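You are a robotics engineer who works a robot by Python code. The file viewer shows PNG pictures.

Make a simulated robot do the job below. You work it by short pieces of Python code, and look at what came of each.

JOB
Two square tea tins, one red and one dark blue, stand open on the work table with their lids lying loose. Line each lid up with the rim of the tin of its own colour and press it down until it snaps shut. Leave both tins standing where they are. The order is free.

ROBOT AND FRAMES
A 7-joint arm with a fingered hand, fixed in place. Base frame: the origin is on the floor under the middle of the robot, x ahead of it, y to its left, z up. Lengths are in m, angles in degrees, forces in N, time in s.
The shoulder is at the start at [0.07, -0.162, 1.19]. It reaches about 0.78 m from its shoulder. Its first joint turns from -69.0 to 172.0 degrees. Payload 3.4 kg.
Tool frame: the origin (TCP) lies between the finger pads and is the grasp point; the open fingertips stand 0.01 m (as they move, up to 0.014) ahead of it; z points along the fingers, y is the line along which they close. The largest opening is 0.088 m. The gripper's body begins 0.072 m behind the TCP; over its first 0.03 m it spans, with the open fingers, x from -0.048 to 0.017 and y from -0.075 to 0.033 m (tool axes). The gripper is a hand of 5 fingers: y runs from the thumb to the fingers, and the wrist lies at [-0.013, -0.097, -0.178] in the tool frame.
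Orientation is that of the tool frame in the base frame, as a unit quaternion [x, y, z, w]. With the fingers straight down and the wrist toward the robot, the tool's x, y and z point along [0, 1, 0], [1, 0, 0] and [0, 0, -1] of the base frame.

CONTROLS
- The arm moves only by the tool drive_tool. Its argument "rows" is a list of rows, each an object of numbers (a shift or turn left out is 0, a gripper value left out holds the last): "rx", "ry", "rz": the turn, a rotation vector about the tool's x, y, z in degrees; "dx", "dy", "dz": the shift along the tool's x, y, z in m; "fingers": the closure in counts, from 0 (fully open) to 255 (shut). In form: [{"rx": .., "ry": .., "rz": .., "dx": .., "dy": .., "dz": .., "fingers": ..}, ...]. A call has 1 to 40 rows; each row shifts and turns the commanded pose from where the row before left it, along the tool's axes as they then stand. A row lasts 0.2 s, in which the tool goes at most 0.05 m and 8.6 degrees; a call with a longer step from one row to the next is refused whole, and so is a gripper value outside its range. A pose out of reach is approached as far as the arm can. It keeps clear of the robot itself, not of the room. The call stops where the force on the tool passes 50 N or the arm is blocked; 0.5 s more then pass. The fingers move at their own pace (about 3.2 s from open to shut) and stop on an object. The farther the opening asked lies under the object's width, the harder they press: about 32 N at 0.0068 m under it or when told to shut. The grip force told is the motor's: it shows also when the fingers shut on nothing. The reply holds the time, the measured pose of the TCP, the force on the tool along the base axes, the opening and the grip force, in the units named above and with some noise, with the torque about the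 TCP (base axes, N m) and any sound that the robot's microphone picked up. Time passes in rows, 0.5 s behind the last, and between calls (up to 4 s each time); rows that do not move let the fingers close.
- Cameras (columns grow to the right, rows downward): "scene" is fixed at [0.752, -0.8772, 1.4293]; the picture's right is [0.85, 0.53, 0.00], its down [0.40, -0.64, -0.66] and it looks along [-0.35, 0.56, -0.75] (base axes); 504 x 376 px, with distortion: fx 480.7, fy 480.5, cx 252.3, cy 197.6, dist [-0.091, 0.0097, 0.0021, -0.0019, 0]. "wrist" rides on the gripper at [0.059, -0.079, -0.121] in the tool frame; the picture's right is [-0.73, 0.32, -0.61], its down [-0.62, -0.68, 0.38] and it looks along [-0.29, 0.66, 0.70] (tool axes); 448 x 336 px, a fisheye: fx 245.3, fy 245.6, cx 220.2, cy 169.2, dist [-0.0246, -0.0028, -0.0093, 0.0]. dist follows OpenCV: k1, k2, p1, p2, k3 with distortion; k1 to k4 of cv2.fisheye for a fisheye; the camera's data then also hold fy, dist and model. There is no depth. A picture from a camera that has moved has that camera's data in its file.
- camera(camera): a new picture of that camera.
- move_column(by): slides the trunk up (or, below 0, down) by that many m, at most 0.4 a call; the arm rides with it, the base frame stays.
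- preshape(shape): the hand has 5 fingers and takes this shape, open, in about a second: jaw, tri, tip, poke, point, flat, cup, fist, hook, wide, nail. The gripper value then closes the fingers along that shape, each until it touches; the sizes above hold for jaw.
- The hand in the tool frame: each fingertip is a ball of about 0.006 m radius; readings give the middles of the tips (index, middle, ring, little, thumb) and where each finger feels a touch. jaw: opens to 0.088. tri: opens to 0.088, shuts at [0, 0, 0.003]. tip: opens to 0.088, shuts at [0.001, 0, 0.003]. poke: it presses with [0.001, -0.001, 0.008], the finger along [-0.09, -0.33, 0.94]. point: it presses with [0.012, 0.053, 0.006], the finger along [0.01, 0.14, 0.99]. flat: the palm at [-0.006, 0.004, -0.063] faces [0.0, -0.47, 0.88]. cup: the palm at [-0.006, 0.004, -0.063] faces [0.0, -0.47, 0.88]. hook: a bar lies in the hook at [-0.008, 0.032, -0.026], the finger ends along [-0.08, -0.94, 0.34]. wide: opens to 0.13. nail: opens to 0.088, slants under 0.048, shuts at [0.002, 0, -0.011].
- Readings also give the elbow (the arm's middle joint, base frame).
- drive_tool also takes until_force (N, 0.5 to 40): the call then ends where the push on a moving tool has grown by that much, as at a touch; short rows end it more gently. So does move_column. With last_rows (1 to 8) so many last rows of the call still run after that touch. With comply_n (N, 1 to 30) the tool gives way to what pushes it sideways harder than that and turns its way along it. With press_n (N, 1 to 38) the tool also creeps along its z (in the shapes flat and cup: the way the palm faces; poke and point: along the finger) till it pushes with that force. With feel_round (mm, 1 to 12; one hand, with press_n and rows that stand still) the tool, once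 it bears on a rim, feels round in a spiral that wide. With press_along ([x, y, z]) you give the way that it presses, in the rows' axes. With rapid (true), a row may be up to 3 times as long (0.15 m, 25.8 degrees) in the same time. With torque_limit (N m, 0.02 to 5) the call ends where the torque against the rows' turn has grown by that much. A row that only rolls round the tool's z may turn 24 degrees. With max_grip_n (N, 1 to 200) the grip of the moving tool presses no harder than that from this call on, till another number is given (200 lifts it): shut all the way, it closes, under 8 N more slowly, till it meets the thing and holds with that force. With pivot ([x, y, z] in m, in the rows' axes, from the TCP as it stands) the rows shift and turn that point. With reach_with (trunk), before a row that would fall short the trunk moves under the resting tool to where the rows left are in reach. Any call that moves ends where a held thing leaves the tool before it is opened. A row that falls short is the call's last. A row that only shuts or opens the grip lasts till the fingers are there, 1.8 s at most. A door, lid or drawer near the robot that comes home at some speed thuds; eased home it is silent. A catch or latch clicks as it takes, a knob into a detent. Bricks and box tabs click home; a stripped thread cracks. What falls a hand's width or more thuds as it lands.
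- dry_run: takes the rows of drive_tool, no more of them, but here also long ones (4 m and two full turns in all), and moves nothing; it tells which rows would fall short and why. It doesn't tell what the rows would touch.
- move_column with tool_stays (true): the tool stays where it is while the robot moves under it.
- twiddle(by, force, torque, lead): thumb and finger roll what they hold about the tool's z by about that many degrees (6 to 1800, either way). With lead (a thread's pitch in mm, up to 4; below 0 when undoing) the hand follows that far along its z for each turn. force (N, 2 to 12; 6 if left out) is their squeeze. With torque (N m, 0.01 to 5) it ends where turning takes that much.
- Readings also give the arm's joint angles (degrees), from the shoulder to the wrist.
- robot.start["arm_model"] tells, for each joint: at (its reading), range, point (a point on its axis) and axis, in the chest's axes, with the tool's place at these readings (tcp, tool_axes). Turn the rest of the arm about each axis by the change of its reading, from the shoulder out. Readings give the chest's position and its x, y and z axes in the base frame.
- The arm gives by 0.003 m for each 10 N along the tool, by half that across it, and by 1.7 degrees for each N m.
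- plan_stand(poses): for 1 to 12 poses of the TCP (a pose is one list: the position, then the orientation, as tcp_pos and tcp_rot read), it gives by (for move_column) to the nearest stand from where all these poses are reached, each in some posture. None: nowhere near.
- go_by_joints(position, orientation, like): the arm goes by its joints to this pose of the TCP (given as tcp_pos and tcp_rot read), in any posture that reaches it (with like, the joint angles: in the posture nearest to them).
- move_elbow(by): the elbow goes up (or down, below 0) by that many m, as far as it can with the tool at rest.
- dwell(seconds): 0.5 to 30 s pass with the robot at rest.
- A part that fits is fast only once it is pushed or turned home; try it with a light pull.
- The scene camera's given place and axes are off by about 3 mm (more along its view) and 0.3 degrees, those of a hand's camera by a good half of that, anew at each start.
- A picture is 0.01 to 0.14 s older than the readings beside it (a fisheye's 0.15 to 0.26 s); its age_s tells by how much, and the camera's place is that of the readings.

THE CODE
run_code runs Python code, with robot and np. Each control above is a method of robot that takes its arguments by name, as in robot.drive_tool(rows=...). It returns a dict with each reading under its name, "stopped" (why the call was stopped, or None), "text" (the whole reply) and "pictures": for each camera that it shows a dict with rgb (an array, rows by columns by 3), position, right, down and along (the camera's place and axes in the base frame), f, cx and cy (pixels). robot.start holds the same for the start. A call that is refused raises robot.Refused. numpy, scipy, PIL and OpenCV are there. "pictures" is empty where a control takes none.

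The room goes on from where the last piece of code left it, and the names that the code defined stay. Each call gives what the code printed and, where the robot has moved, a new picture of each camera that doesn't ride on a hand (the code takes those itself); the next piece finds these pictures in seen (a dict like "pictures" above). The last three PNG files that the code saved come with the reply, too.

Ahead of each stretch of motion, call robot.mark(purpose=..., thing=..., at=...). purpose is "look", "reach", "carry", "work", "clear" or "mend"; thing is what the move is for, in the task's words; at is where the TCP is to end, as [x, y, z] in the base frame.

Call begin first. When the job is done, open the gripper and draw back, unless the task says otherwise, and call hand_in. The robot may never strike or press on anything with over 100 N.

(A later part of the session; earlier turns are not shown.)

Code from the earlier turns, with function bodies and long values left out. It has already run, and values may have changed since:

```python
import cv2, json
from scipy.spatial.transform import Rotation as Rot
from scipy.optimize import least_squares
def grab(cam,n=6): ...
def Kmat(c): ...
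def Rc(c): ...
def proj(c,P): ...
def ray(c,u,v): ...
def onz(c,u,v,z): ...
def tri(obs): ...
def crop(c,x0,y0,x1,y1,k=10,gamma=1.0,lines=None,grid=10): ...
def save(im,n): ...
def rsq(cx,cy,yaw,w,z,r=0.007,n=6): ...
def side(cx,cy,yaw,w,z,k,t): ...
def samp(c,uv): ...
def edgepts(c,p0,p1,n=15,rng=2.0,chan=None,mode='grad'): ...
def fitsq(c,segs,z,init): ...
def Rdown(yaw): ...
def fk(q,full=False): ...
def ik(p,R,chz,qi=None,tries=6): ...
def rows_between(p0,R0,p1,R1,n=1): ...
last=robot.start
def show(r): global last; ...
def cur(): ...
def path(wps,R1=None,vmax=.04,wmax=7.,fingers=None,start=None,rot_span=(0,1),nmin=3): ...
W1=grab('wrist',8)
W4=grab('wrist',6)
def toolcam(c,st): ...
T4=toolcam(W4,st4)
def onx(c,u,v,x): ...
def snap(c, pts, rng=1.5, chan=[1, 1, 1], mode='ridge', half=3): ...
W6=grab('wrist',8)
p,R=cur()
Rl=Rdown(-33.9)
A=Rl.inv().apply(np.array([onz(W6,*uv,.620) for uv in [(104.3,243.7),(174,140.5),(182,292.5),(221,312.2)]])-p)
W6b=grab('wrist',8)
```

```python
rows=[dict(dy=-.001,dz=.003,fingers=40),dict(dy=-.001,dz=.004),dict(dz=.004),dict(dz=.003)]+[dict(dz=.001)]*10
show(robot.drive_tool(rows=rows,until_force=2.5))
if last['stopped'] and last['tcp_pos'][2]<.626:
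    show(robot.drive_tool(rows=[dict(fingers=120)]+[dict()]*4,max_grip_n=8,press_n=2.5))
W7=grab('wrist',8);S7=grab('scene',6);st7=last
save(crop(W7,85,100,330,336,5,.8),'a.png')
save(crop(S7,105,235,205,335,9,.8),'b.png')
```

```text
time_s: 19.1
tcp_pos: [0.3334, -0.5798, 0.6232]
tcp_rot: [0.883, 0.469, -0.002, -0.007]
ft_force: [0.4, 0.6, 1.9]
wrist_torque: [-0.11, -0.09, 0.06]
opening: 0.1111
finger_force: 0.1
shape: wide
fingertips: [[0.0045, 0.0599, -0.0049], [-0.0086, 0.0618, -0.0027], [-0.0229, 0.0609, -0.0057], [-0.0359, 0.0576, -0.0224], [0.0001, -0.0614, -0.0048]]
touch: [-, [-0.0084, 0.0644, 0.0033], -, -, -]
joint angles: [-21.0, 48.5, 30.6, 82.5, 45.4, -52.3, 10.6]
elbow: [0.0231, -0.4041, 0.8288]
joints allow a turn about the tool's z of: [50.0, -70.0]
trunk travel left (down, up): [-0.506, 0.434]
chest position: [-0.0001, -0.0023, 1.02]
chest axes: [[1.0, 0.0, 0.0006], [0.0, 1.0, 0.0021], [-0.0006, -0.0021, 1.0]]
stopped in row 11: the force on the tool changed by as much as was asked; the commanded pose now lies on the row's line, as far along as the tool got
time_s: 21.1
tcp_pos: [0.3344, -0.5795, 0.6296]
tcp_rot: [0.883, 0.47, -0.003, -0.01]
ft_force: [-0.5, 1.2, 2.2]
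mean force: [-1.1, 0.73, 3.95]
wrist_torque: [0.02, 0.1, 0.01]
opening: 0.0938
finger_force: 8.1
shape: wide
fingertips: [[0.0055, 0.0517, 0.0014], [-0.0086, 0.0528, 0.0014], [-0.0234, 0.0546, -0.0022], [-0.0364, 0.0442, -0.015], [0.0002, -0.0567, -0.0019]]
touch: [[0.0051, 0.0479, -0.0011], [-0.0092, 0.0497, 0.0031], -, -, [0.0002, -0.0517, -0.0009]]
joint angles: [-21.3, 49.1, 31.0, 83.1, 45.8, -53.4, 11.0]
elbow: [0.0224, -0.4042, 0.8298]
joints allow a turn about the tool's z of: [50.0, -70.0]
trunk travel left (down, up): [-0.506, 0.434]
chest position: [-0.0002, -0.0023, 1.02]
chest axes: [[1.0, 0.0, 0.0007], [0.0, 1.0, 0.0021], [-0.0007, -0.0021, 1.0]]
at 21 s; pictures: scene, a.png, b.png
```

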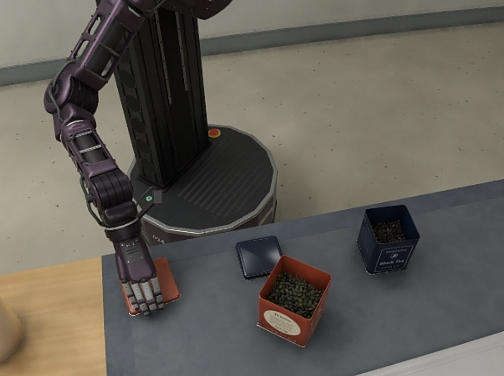

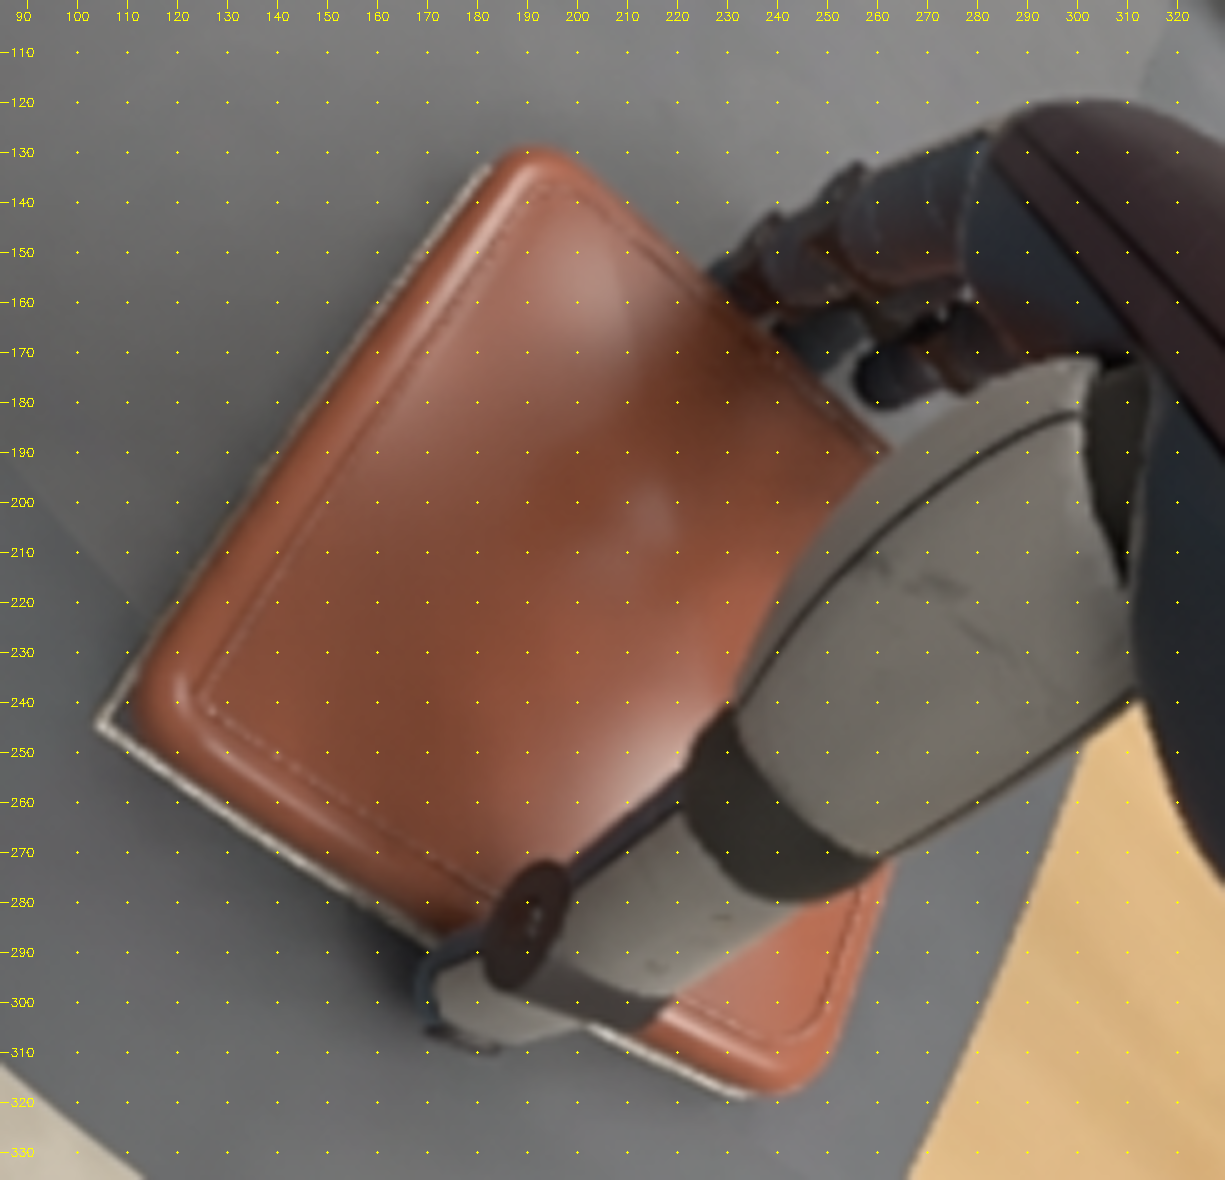

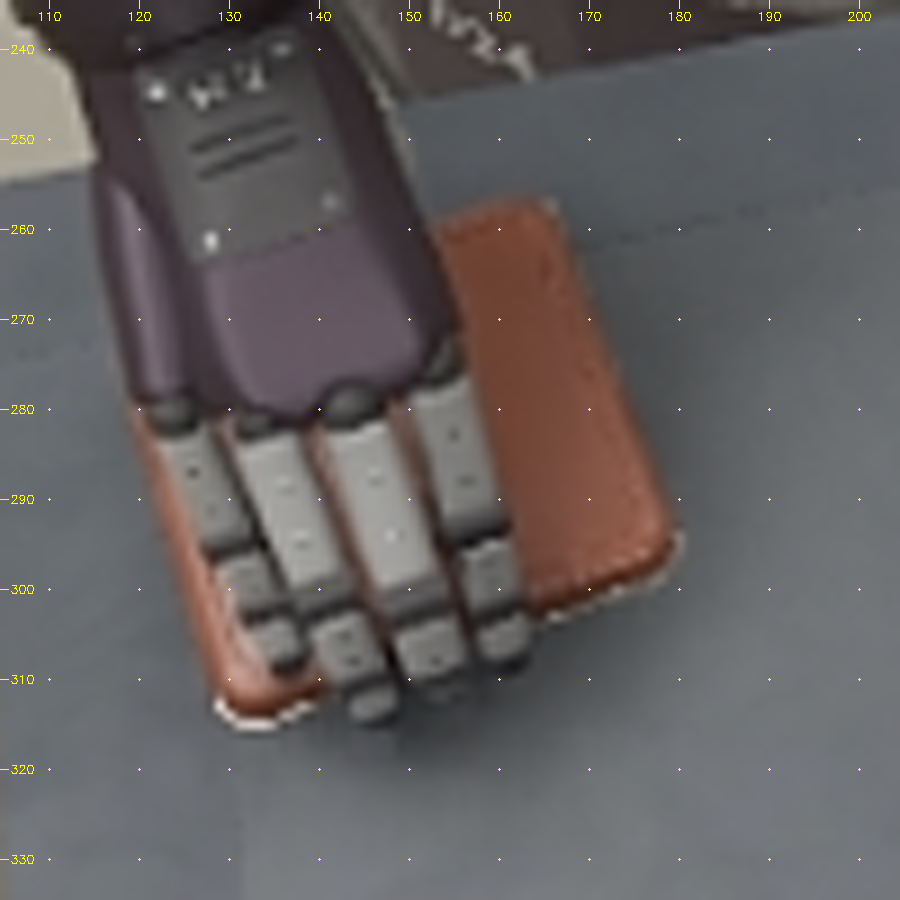

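```python
# line features: side k: 0:+x 1:+y 2:-x 3:-y in a frame like the tool's (z down)
def linedist(c,uv,P,d):
    n=np.cross(P-c['position'],d);n/=np.linalg.norm(n)
    return np.array([ray(c,*p)@n for p in uv])*c['f']
def sqline(Rm,t,k,w,z):
    a=k*np.pi/2;n=np.array([np.cos(a),np.sin(a),0]);d=np.array([-np.sin(a),np.cos(a),0])
    return t+Rm@(n*w/2+[0,0,z]),Rm@d
F4={('b',0):snap(W4,[(112,225),(131,197),(157,159),(177,133)]),('b',3):snap(W4,[(112,237.5),(135,253.5),(160,270.5)]).tolist()+snap(W4,[(219,304),(231,310)]).tolist(),
 ('r',0):snap(W4,[(134,215),(157,180),(185,140)]),('r',3):snap(W4,[(135,235),(155,248.5)]),('r',1):snap(W4,[(210,136),(226,151)],mode='valley'),('r',2):snap(W4,[(258,276),(254.5,290)],mode='valley')}
F7={('b',0):snap(W7,[(109,238),(130,205),(155,168.5),(177,139)]),('b',3):snap(W7,[(110,249),(135,266.5),(163,284.5)]).tolist()+snap(W7,[(206,306.5),(228,317)]).tolist(),
 ('r',0):snap(W7,[(131,227),(156,187),(182,149)]),('r',3):snap(W7,[(133,247),(150,259),(166,269)]),('r',1):snap(W7,[(212,148.5),(223,159)],mode='valley'),('r',2):snap(W7,[(256,281),(251.5,297)],mode='valley')}
def drawpts(c,F,box,k=5,g=.8,lines=None):
    im=crop(c,*box,k,g,lines)
    for v in F.values():
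        for u,vv in v: cv2.circle(im,(int((u-box[0]+.5)*k),int((vv-box[1]+.5)*k)),2,(0,255,255),-1)
    return im
save(drawpts(W4,F4,(85,100,280,336)),'a.png');save(drawpts(W7,F7,(85,100,280,336)),'b.png')
def lidres(T,F,pose,dims):
    Rm=Rot.from_rotvec(pose[3:],degrees=True).as_matrix()
    return np.concatenate([linedist(T,uv,*sqline(Rm,pose[:3],k,*dims[n])) for (n,k),uv in F.items()])
T7=toolcam(W7,st7)
for wb in (.097,.100):
    f=least_squares(lambda p:lidres(T4,F4,np.r_[p[0],p[1],.0063,0,0,p[2]],{'b':(wb,0),'r':(p[3],p[4])}),[0,0,0,.089,-.011],x_scale=[.001,.001,1,.001,.001])
    print(wb,f.x,np.round(f.fun,1))
    dimsR={'b':(wb,0),'r':(f.x[3],f.x[4])}
    for T,F in ((T4,F4),(T7,F7)):
        g=least_squares(lambda p:lidres(T,F,p,dimsR),[0,0,.006,0,0,0],x_scale=[.001]*3+[1]*3);print('   ',g.x,np.round(g.fun,1))
```

```text
0.097 [-0.0009  0.0023  0.5366  0.0857 -0.0133] [-0.1 -0.5 -0.4 -0.3  0.5  0.1  0.8 -0.2 -0.2  0.2  0.2  0.2 -0.2 -0.   0.6  0.6 -0.4 -0.8]
    [-0.0008  0.002   0.0061  0.688  -0.0221  0.5778] [-0.1 -0.4 -0.4 -0.2  0.5  0.1  0.9 -0.2 -0.1  0.2  0.2  0.3 -0.6 -0.4  0.2  0.2 -0.  -0.3]
    [-0.0027 -0.0041  0.0099 -1.1367 -1.2621  0.3836] [ 0.6  0.3  0.5  0.6  0.4  0.1  0.1 -0.6 -0.8  1.3 -1.7 -1.4  0.   0.1  0.2 -0.5  0.   0.1  0.2]
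0.1 [-0.0023  0.0038  0.5958  0.0876 -0.0109] [ 0.2 -0.3 -0.3 -0.2  0.3 -0.1  0.7 -0.3 -0.3 -0.  -0.  -0.1 -0.   0.2  0.5  0.5 -0.3 -0.7]
    [-0.0022  0.0036  0.0061  0.6903 -0.0149  0.6401] [ 0.2 -0.2 -0.2 -0.1  0.2 -0.1  0.7 -0.2 -0.2  0.   0.   0.1 -0.3 -0.1  0.1  0.   0.1 -0.2]
    [-0.0041 -0.0025  0.0102 -1.2817 -1.3522  0.3957] [ 0.8  0.5  0.6  0.7  0.4  0.   0.  -0.7 -0.8  1.1 -1.9 -1.7  0.1  0.2  0.3 -0.5 -0.   0.1  0.2]
at 21 s; pictures: a.png, b.png
```

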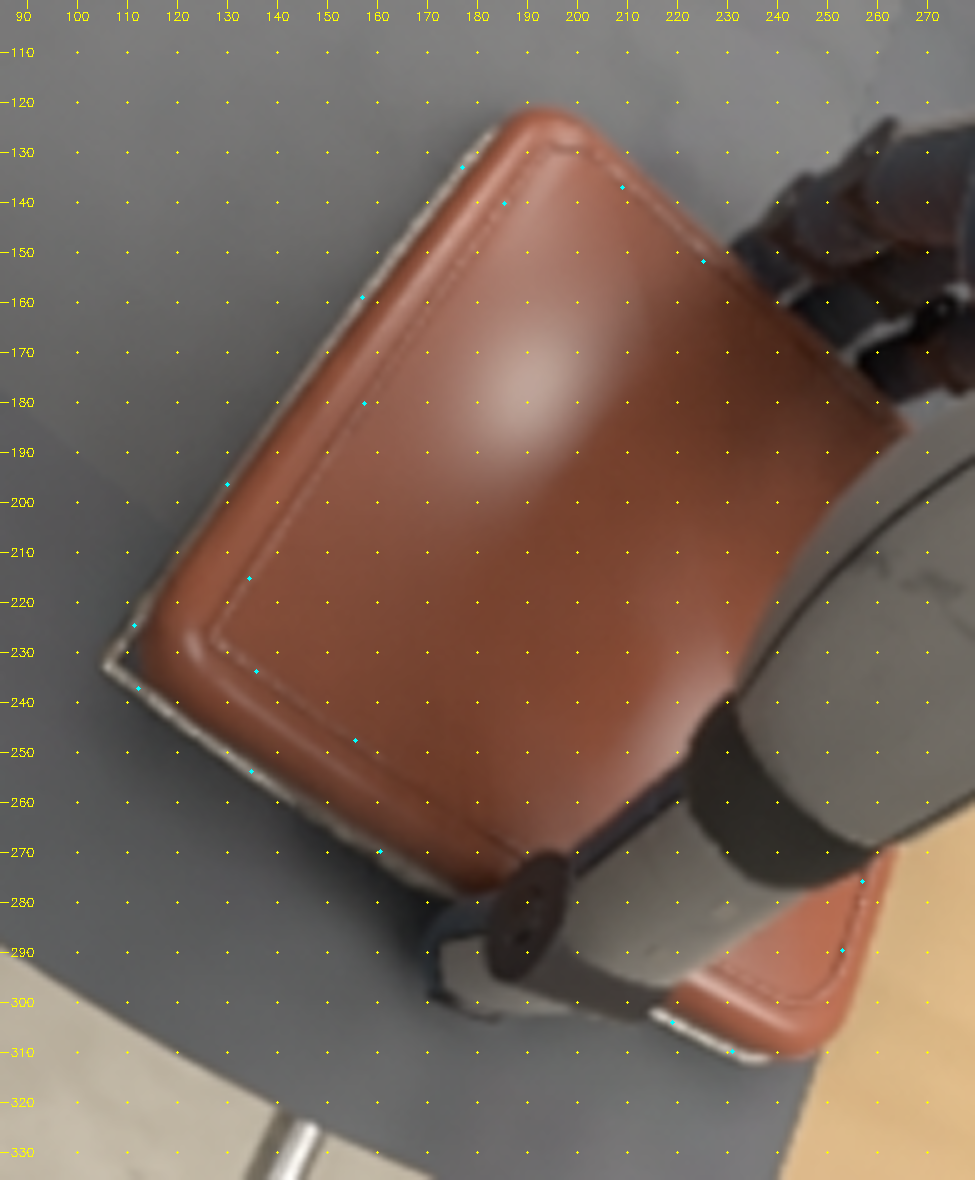

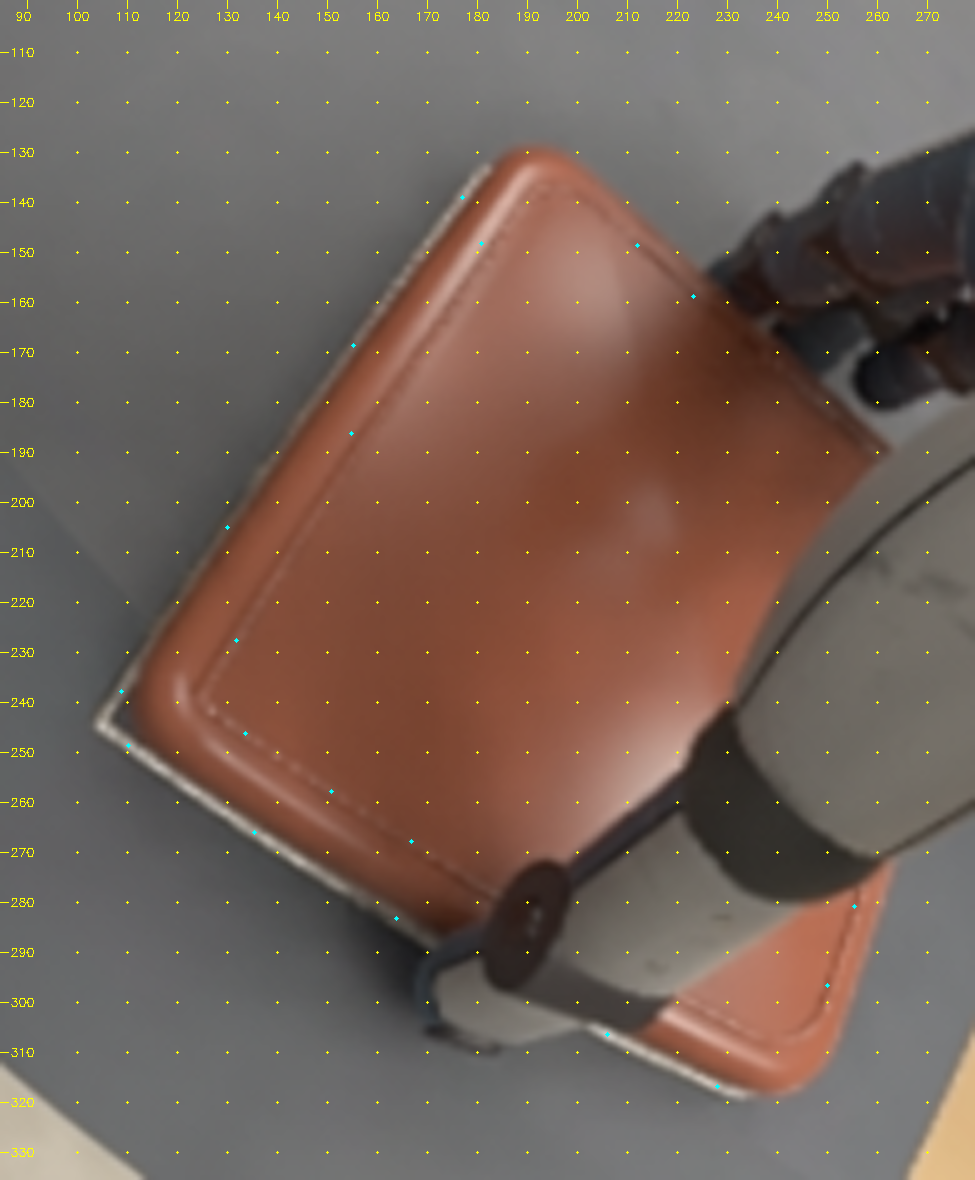

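```python
robot.mark(purpose='mend',thing='red lid',at=[.333,-.5785,.6245])
show(robot.drive_tool(rows=[dict(fingers=52),dict(dy=-.002,rx=-.7),dict(rx=-.7,dz=.0015)]))
show(robot.drive_tool(rows=[dict(dz=.001)]*7,until_force=2.0))
W8=grab('wrist',6);st8=last
save(crop(W8,85,100,330,336,5,.8),'a.png')
```

```text
time_s: 22.9
tcp_pos: [0.3326, -0.5789, 0.6271]
tcp_rot: [0.883, 0.47, 0.002, 0.003]
ft_force: [0.4, 0.0, -0.5]
wrist_torque: [0.0, 0.04, 0.01]
opening: 0.1028
finger_force: 0.1
shape: wide
fingertips: [[0.0053, 0.0569, -0.0025], [-0.0092, 0.0584, -0.0008], [-0.0231, 0.0576, -0.0039], [-0.0369, 0.0533, -0.0201], [0.0006, -0.0594, -0.0032]]
joint angles: [-22.4, 47.7, 32.0, 84.5, 44.5, -51.9, 11.2]
elbow: [0.0169, -0.4, 0.8255]
joints allow a turn about the tool's z of: [50.0, -70.0]
trunk travel left (down, up): [-0.506, 0.434]
chest position: [0.0001, -0.0027, 1.02]
chest axes: [[1.0, 0.0, 0.0003], [0.0, 1.0, 0.0025], [-0.0003, -0.0025, 1.0]]
time_s: 24.5
tcp_pos: [0.3322, -0.578, 0.6227]
tcp_rot: [0.883, 0.47, 0.002, 0.003]
ft_force: [0.5, 0.2, 1.4]
wrist_torque: [-0.05, 0.0, 0.0]
opening: 0.1033
finger_force: 0.1
shape: wide
fingertips: [[0.0053, 0.0569, -0.0025], [-0.0092, 0.0584, -0.0008], [-0.0231, 0.0576, -0.0039], [-0.036, 0.0554, -0.022], [0.0001, -0.0588, -0.0038]]
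touch: [-, [-0.0084, 0.0607, 0.0052], -, -, -]
joint angles: [-22.0, 47.6, 31.5, 83.8, 44.5, -51.2, 10.9]
elbow: [0.0205, -0.3998, 0.8271]
joints allow a turn about the tool's z of: [50.0, -70.0]
trunk travel left (down, up): [-0.506, 0.434]
chest position: [0.0, -0.0025, 1.02]
chest axes: [[1.0, 0.0, 0.0005], [0.0, 1.0, 0.0023], [-0.0005, -0.0023, 1.0]]
stopped in row 6: the force on the tool changed by as much as was asked; the commanded pose now lies on the row's line, as far along as the tool got
at 24 s; pictures: scene, a.png
```

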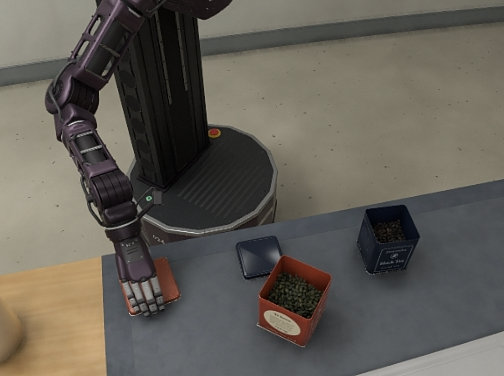

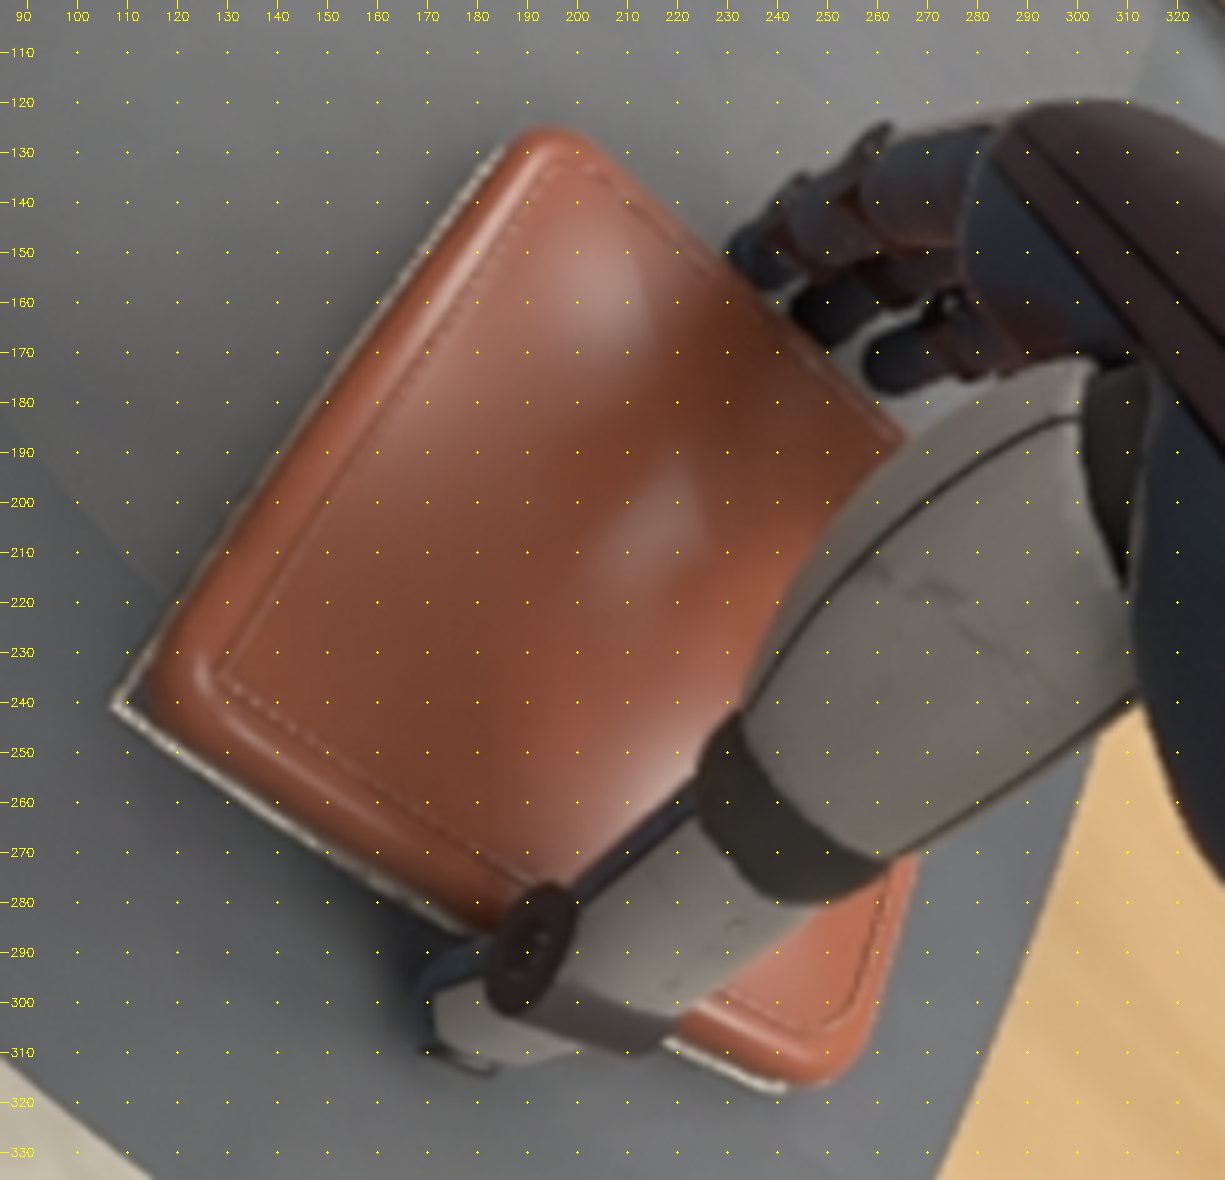

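```python
show(robot.drive_tool(rows=[dict(dy=-.0015,dz=-.001,fingers=62),dict(fingers=100),dict(),dict()],max_grip_n=10))
W9=grab('wrist',6);st9=last
save(crop(W9,85,100,330,336,5,.8),'a.png')
```

```text
time_s: 25.5
tcp_pos: [0.3308, -0.5777, 0.6254]
tcp_rot: [0.883, 0.47, 0.002, 0.003]
ft_force: [-1.0, -0.2, 1.2]
mean force: [-0.2, -0.38, 1.63]
wrist_torque: [-0.05, -0.06, -0.05]
opening: 0.0998
finger_force: 9.6
shape: wide
fingertips: [[0.0045, 0.0553, -0.0012], [-0.0088, 0.0555, 0.0004], [-0.0228, 0.0556, -0.0028], [-0.036, 0.0494, -0.017], [0.0012, -0.0541, -0.0009]]
touch: [[0.0052, 0.0525, -0.0034], [-0.0103, 0.0531, 0.0009], [-0.0231, 0.0513, -0.0022], -, [0.0007, -0.05, -0.0012]]
joint angles: [-22.4, 47.5, 31.9, 84.3, 44.5, -51.5, 11.0]
elbow: [0.0187, -0.3997, 0.8302]
joints allow a turn about the tool's z of: [50.0, -70.0]
trunk travel left (down, up): [-0.506, 0.434]
chest position: [0.0, -0.0025, 1.02]
chest axes: [[1.0, -0.0001, 0.0005], [0.0001, 1.0, 0.0024], [-0.0005, -0.0024, 1.0]]
at 26 s; pictures: scene, a.png
```

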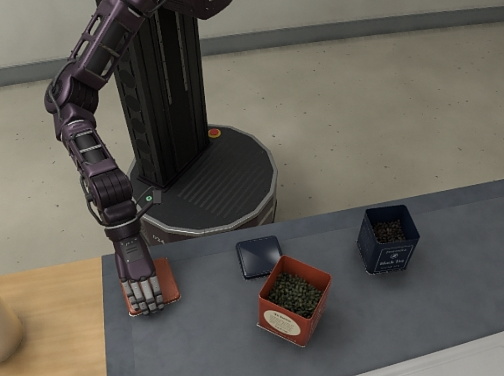

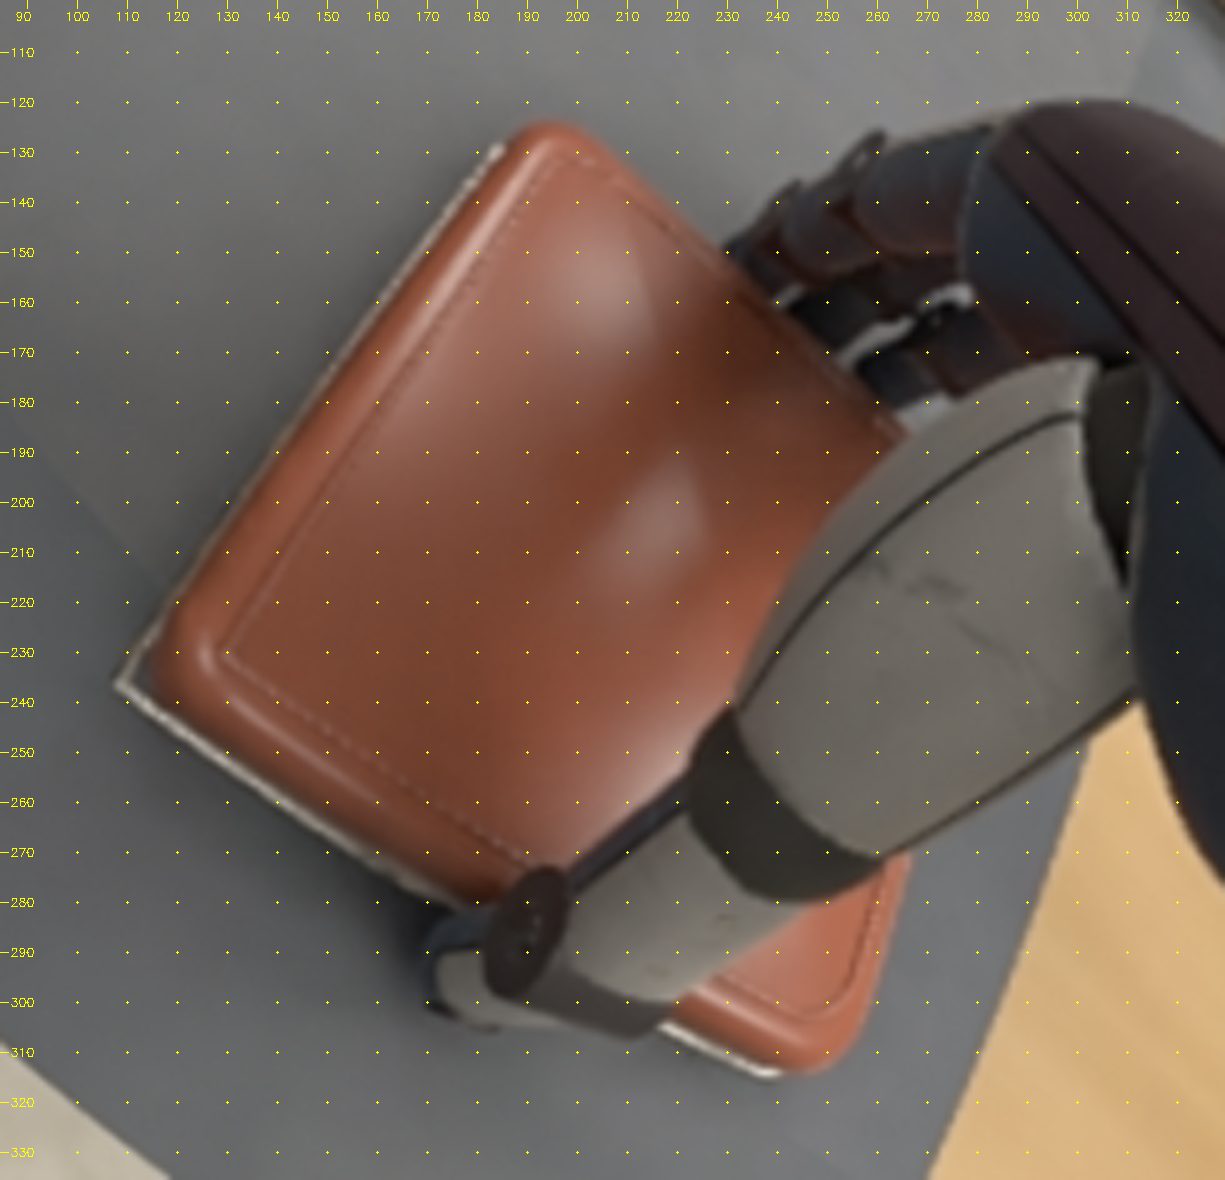

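```python
robot.mark(purpose='carry',thing='red lid',at=[.5905,-.4855,.735])
show(robot.drive_tool(rows=[dict(dz=-.002),dict(dz=-.004),dict(dz=-.004),dict(dz=-.002)]))
W10=grab('wrist',6);st10=last
show(robot.dwell(seconds=1.0))
W11=grab('wrist',6);st11=last
def shift(a,b,box):
    x0,y0,x1,y1=box
    A=a['rgb'][y0:y1,x0:x1].mean(2).astype(np.float32);B=b['rgb'][y0-12:y1+12,x0-12:x1+12].mean(2).astype(np.float32)
    A=cv2.resize(A,None,fx=5,fy=5,interpolation=cv2.INTER_CUBIC);B=cv2.resize(B,None,fx=5,fy=5,interpolation=cv2.INTER_CUBIC)
    m=cv2.matchTemplate(B,A,cv2.TM_CCOEFF_NORMED);_,v,_,l=cv2.minMaxLoc(m);return (np.array(l)/5-12).round(1),round(v,2)
BOX=[(102,222,135,250),(182,120,212,140),(230,295,262,320)]
for a,b in ((W9,W10),(W10,W11)): print([shift(a,b,x) for x in BOX])
save(np.hstack([crop(W10,85,100,290,336,4,.8),crop(W11,85,100,290,336,4,.8)]),'a.png')
```

```text
time_s: 26.8
tcp_pos: [0.33, -0.5779, 0.6371]
tcp_rot: [0.883, 0.47, 0.002, 0.003]
ft_force: [-0.8, -0.1, -0.4]
wrist_torque: [0.02, -0.04, 0.03]
opening: 0.0992
finger_force: 10.2
shape: wide
fingertips: [[0.0051, 0.055, -0.0017], [-0.0088, 0.0555, 0.0004], [-0.0228, 0.0556, -0.0028], [-0.036, 0.0494, -0.017], [0.0003, -0.0537, -0.0014]]
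touch: [[0.0054, 0.0509, -0.0023], [-0.0086, 0.0512, -0.0005], [-0.0227, 0.0507, -0.0017], -, [0.0006, -0.0493, -0.0017]]
joint angles: [-23.6, 48.1, 33.5, 86.4, 44.9, -53.4, 11.9]
elbow: [0.0156, -0.4013, 0.831]
joints allow a turn about the tool's z of: [50.0, -70.0]
trunk travel left (down, up): [-0.506, 0.434]
chest position: [0.0002, -0.0027, 1.02]
chest axes: [[1.0, 0.0, 0.0003], [0.0, 1.0, 0.0026], [-0.0003, -0.0026, 1.0]]
time_s: 27.8
tcp_pos: [0.3299, -0.5777, 0.6369]
tcp_rot: [0.883, 0.47, 0.002, 0.003]
ft_force: [-0.4, 0.0, -1.0]
mean force: [-0.02, 0.52, -0.38]
wrist_torque: [0.05, 0.0, 0.01]
opening: 0.0991
finger_force: 9.7
shape: wide
fingertips: [[0.0051, 0.055, -0.0017], [-0.0088, 0.0555, 0.0004], [-0.0228, 0.0556, -0.0028], [-0.036, 0.0494, -0.017], [0.0003, -0.0537, -0.0014]]
touch: [[0.0052, 0.0519, -0.0019], [-0.0085, 0.0511, -0.0006], [-0.0233, 0.051, -0.0011], -, [0.0007, -0.0496, -0.0025]]
joint angles: [-23.6, 48.1, 33.5, 86.4, 44.9, -53.4, 11.9]
elbow: [0.0156, -0.4013, 0.831]
trunk travel left (down, up): [-0.506, 0.434]
chest position: [0.0002, -0.0028, 1.02]
chest axes: [[1.0, 0.0, 0.0003], [0.0, 1.0, 0.0026], [-0.0003, -0.0026, 1.0]]
[(array([0., 1.]), 0.93), (array([-0.2,  0.4]), 0.96), (array([-1.,  0.]), 0.96)]
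[(array([0. , 0.2]), 0.98), (array([0., 0.]), 0.99), (array([0., 0.]), 0.99)]
at 28 s; pictures: scene, a.png
```

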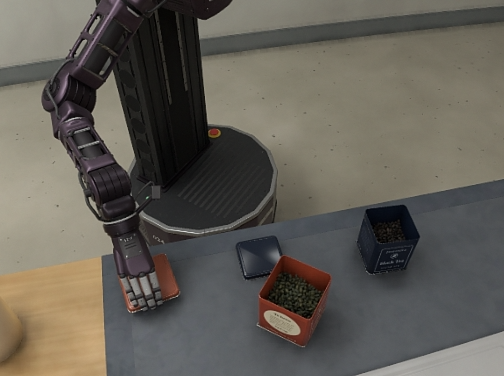

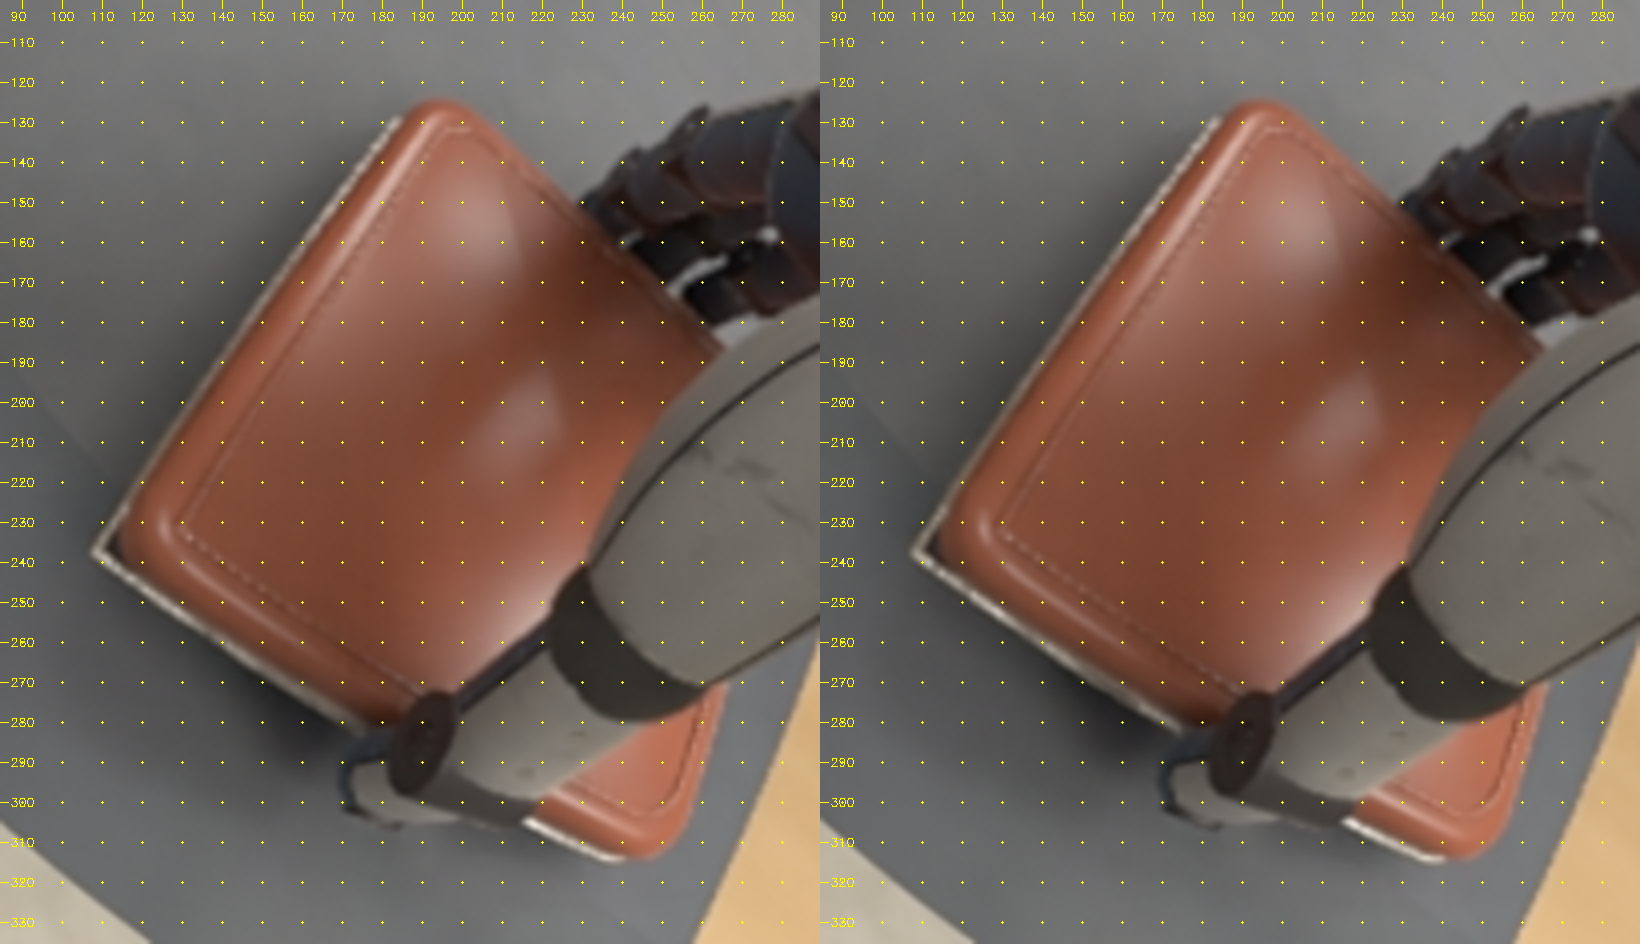

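```python
Rr=Rdown(4.5)*Rot.from_euler('x',-.3,degrees=True)
rows=path([[.340,-.574,.672],[.39,-.558,.730],[.46,-.536,.762],[.590,-.495,.757]],Rr,rot_span=(.05,.95),vmax=.016)+[dict()]
d=robot.dry_run(rows=rows)['text'];print(len(rows),d)
if d.startswith('every'):
    show(robot.drive_tool(rows=rows))
    W12=grab('wrist',10);S12=grab('scene',10);st12=last
    print([shift(W11,W12,x) for x in BOX])
    save(crop(W12,60,100,300,336,5,.8),'a.png')
    save(crop(S12,235,215,355,355,8,.8),'b.png')
```

```text
30 every row is in reach
fingertips at the last pose, as now bent (base frame): [[0.645, -0.485, 0.758], [0.647, -0.499, 0.757], [0.647, -0.513, 0.759], [0.642, -0.526, 0.774], [0.537, -0.499, 0.758]]
time_s: 34.8
tcp_pos: [0.5906, -0.4947, 0.7573]
tcp_rot: [0.679, 0.734, 0.0, 0.0]
ft_force: [-0.4, -0.1, -0.4]
wrist_torque: [0.02, 0.01, 0.01]
opening: 0.0977
finger_force: 10.1
shape: wide
fingertips: [[0.0045, 0.0535, -0.0005], [-0.0098, 0.0551, 0.0005], [-0.0228, 0.0556, -0.0028], [-0.0357, 0.0461, -0.0162], [0.0013, -0.0541, -0.0008]]
touch: [[0.0048, 0.0511, -0.0014], [-0.0087, 0.0504, 0.0007], [-0.0229, 0.0497, -0.0005], -, [0.0014, -0.0497, -0.0017]]
joint angles: [56.6, 46.7, -17.0, 39.2, 58.9, -66.0, -33.5]
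elbow: [0.269, -0.3836, 0.9222]
joints allow a turn about the tool's z of: [70.0, -10.0]
trunk travel left (down, up): [-0.506, 0.434]
chest position: [0.0008, -0.0027, 1.0185]
chest axes: [[1.0, 0.0, -0.0009], [0.0, 1.0, 0.0025], [0.0009, -0.0025, 1.0]]
[(array([-1.4, -0.4]), 0.77), (array([-9.6, 12. ]), 0.38), (array([-2. ,  0.6]), 0.85)]
at 35 s; pictures: scene, a.png, b.png
```

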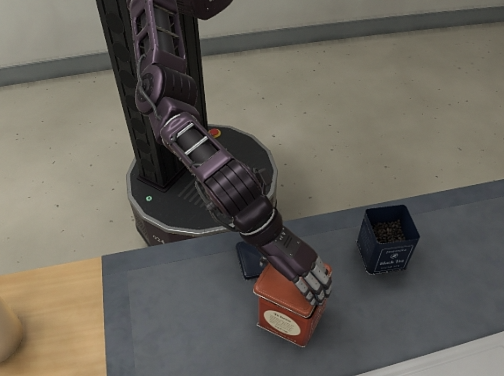

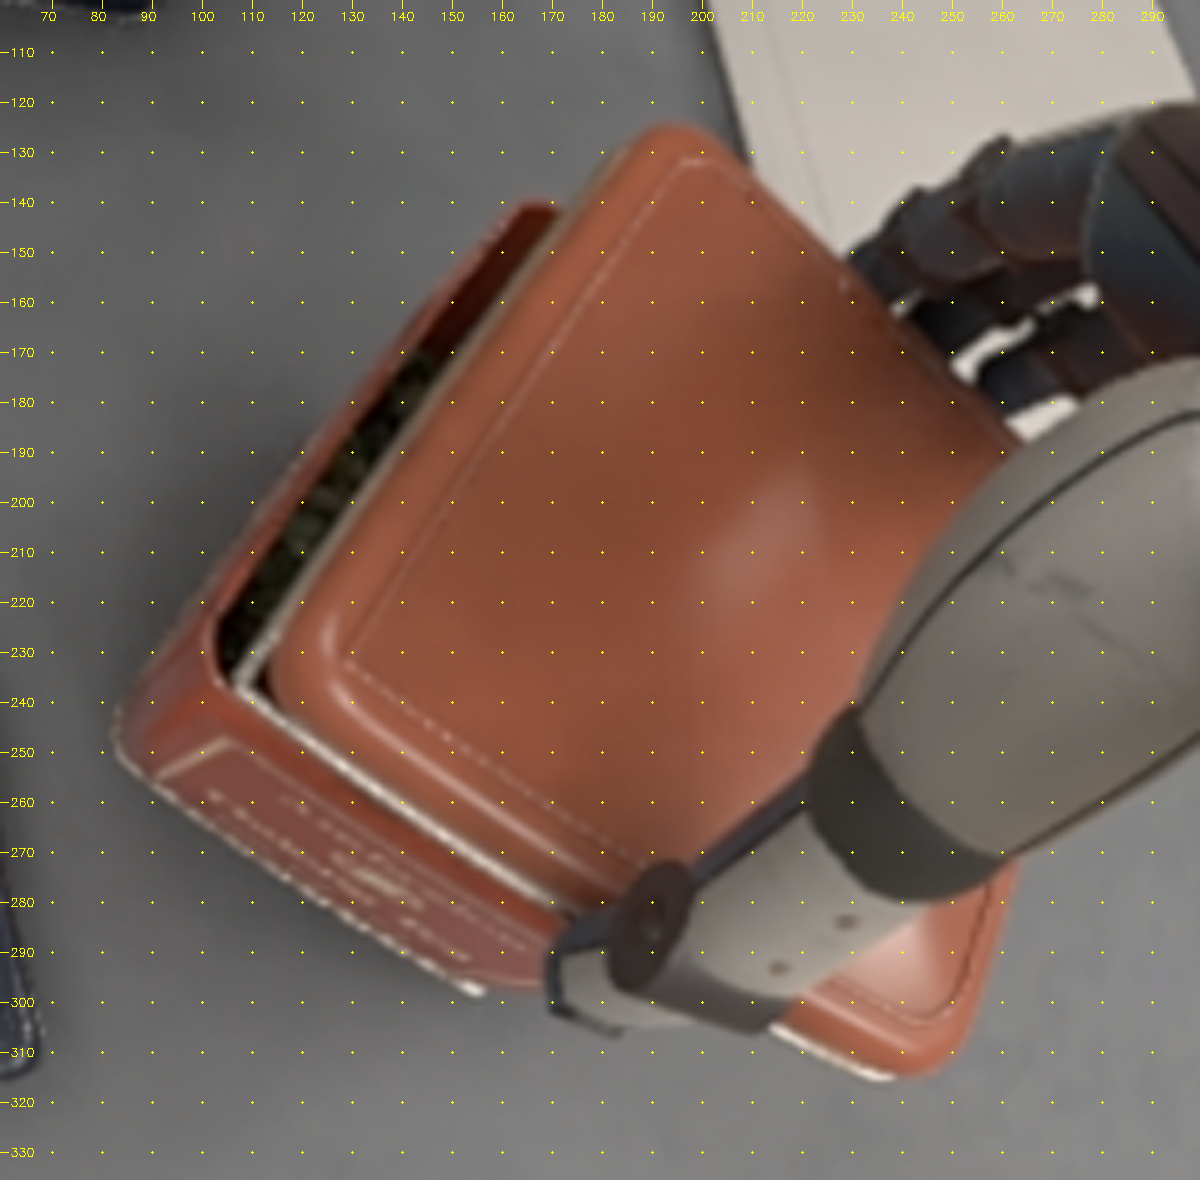

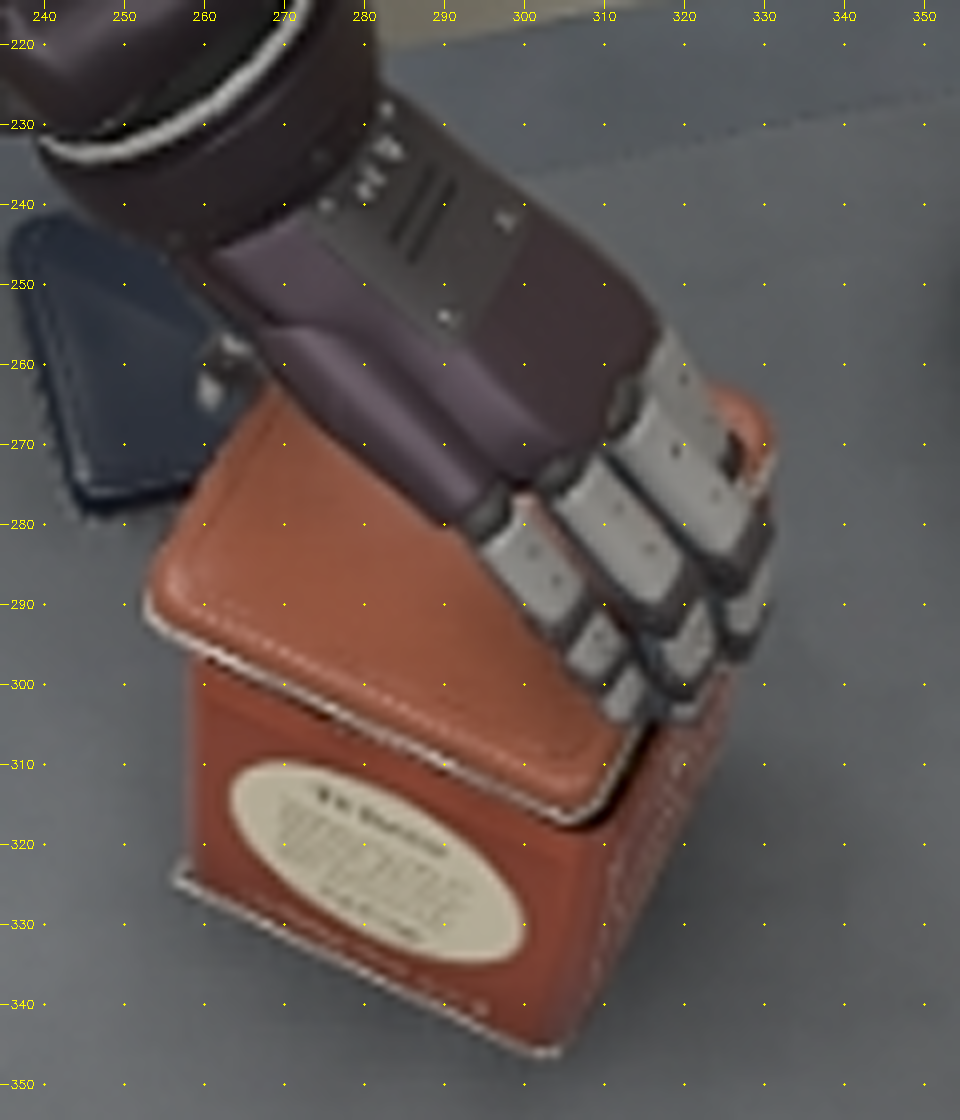

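```python
save(crop(W12,75,190,175,305,10,.6),'a.png')
save(crop(W12,115,115,235,200,10,.6),'b.png')
save(crop(W1,285,70,372,145,12,.8),'c.png')
```

```text
at 35 s; pictures: a.png, b.png, c.png
```

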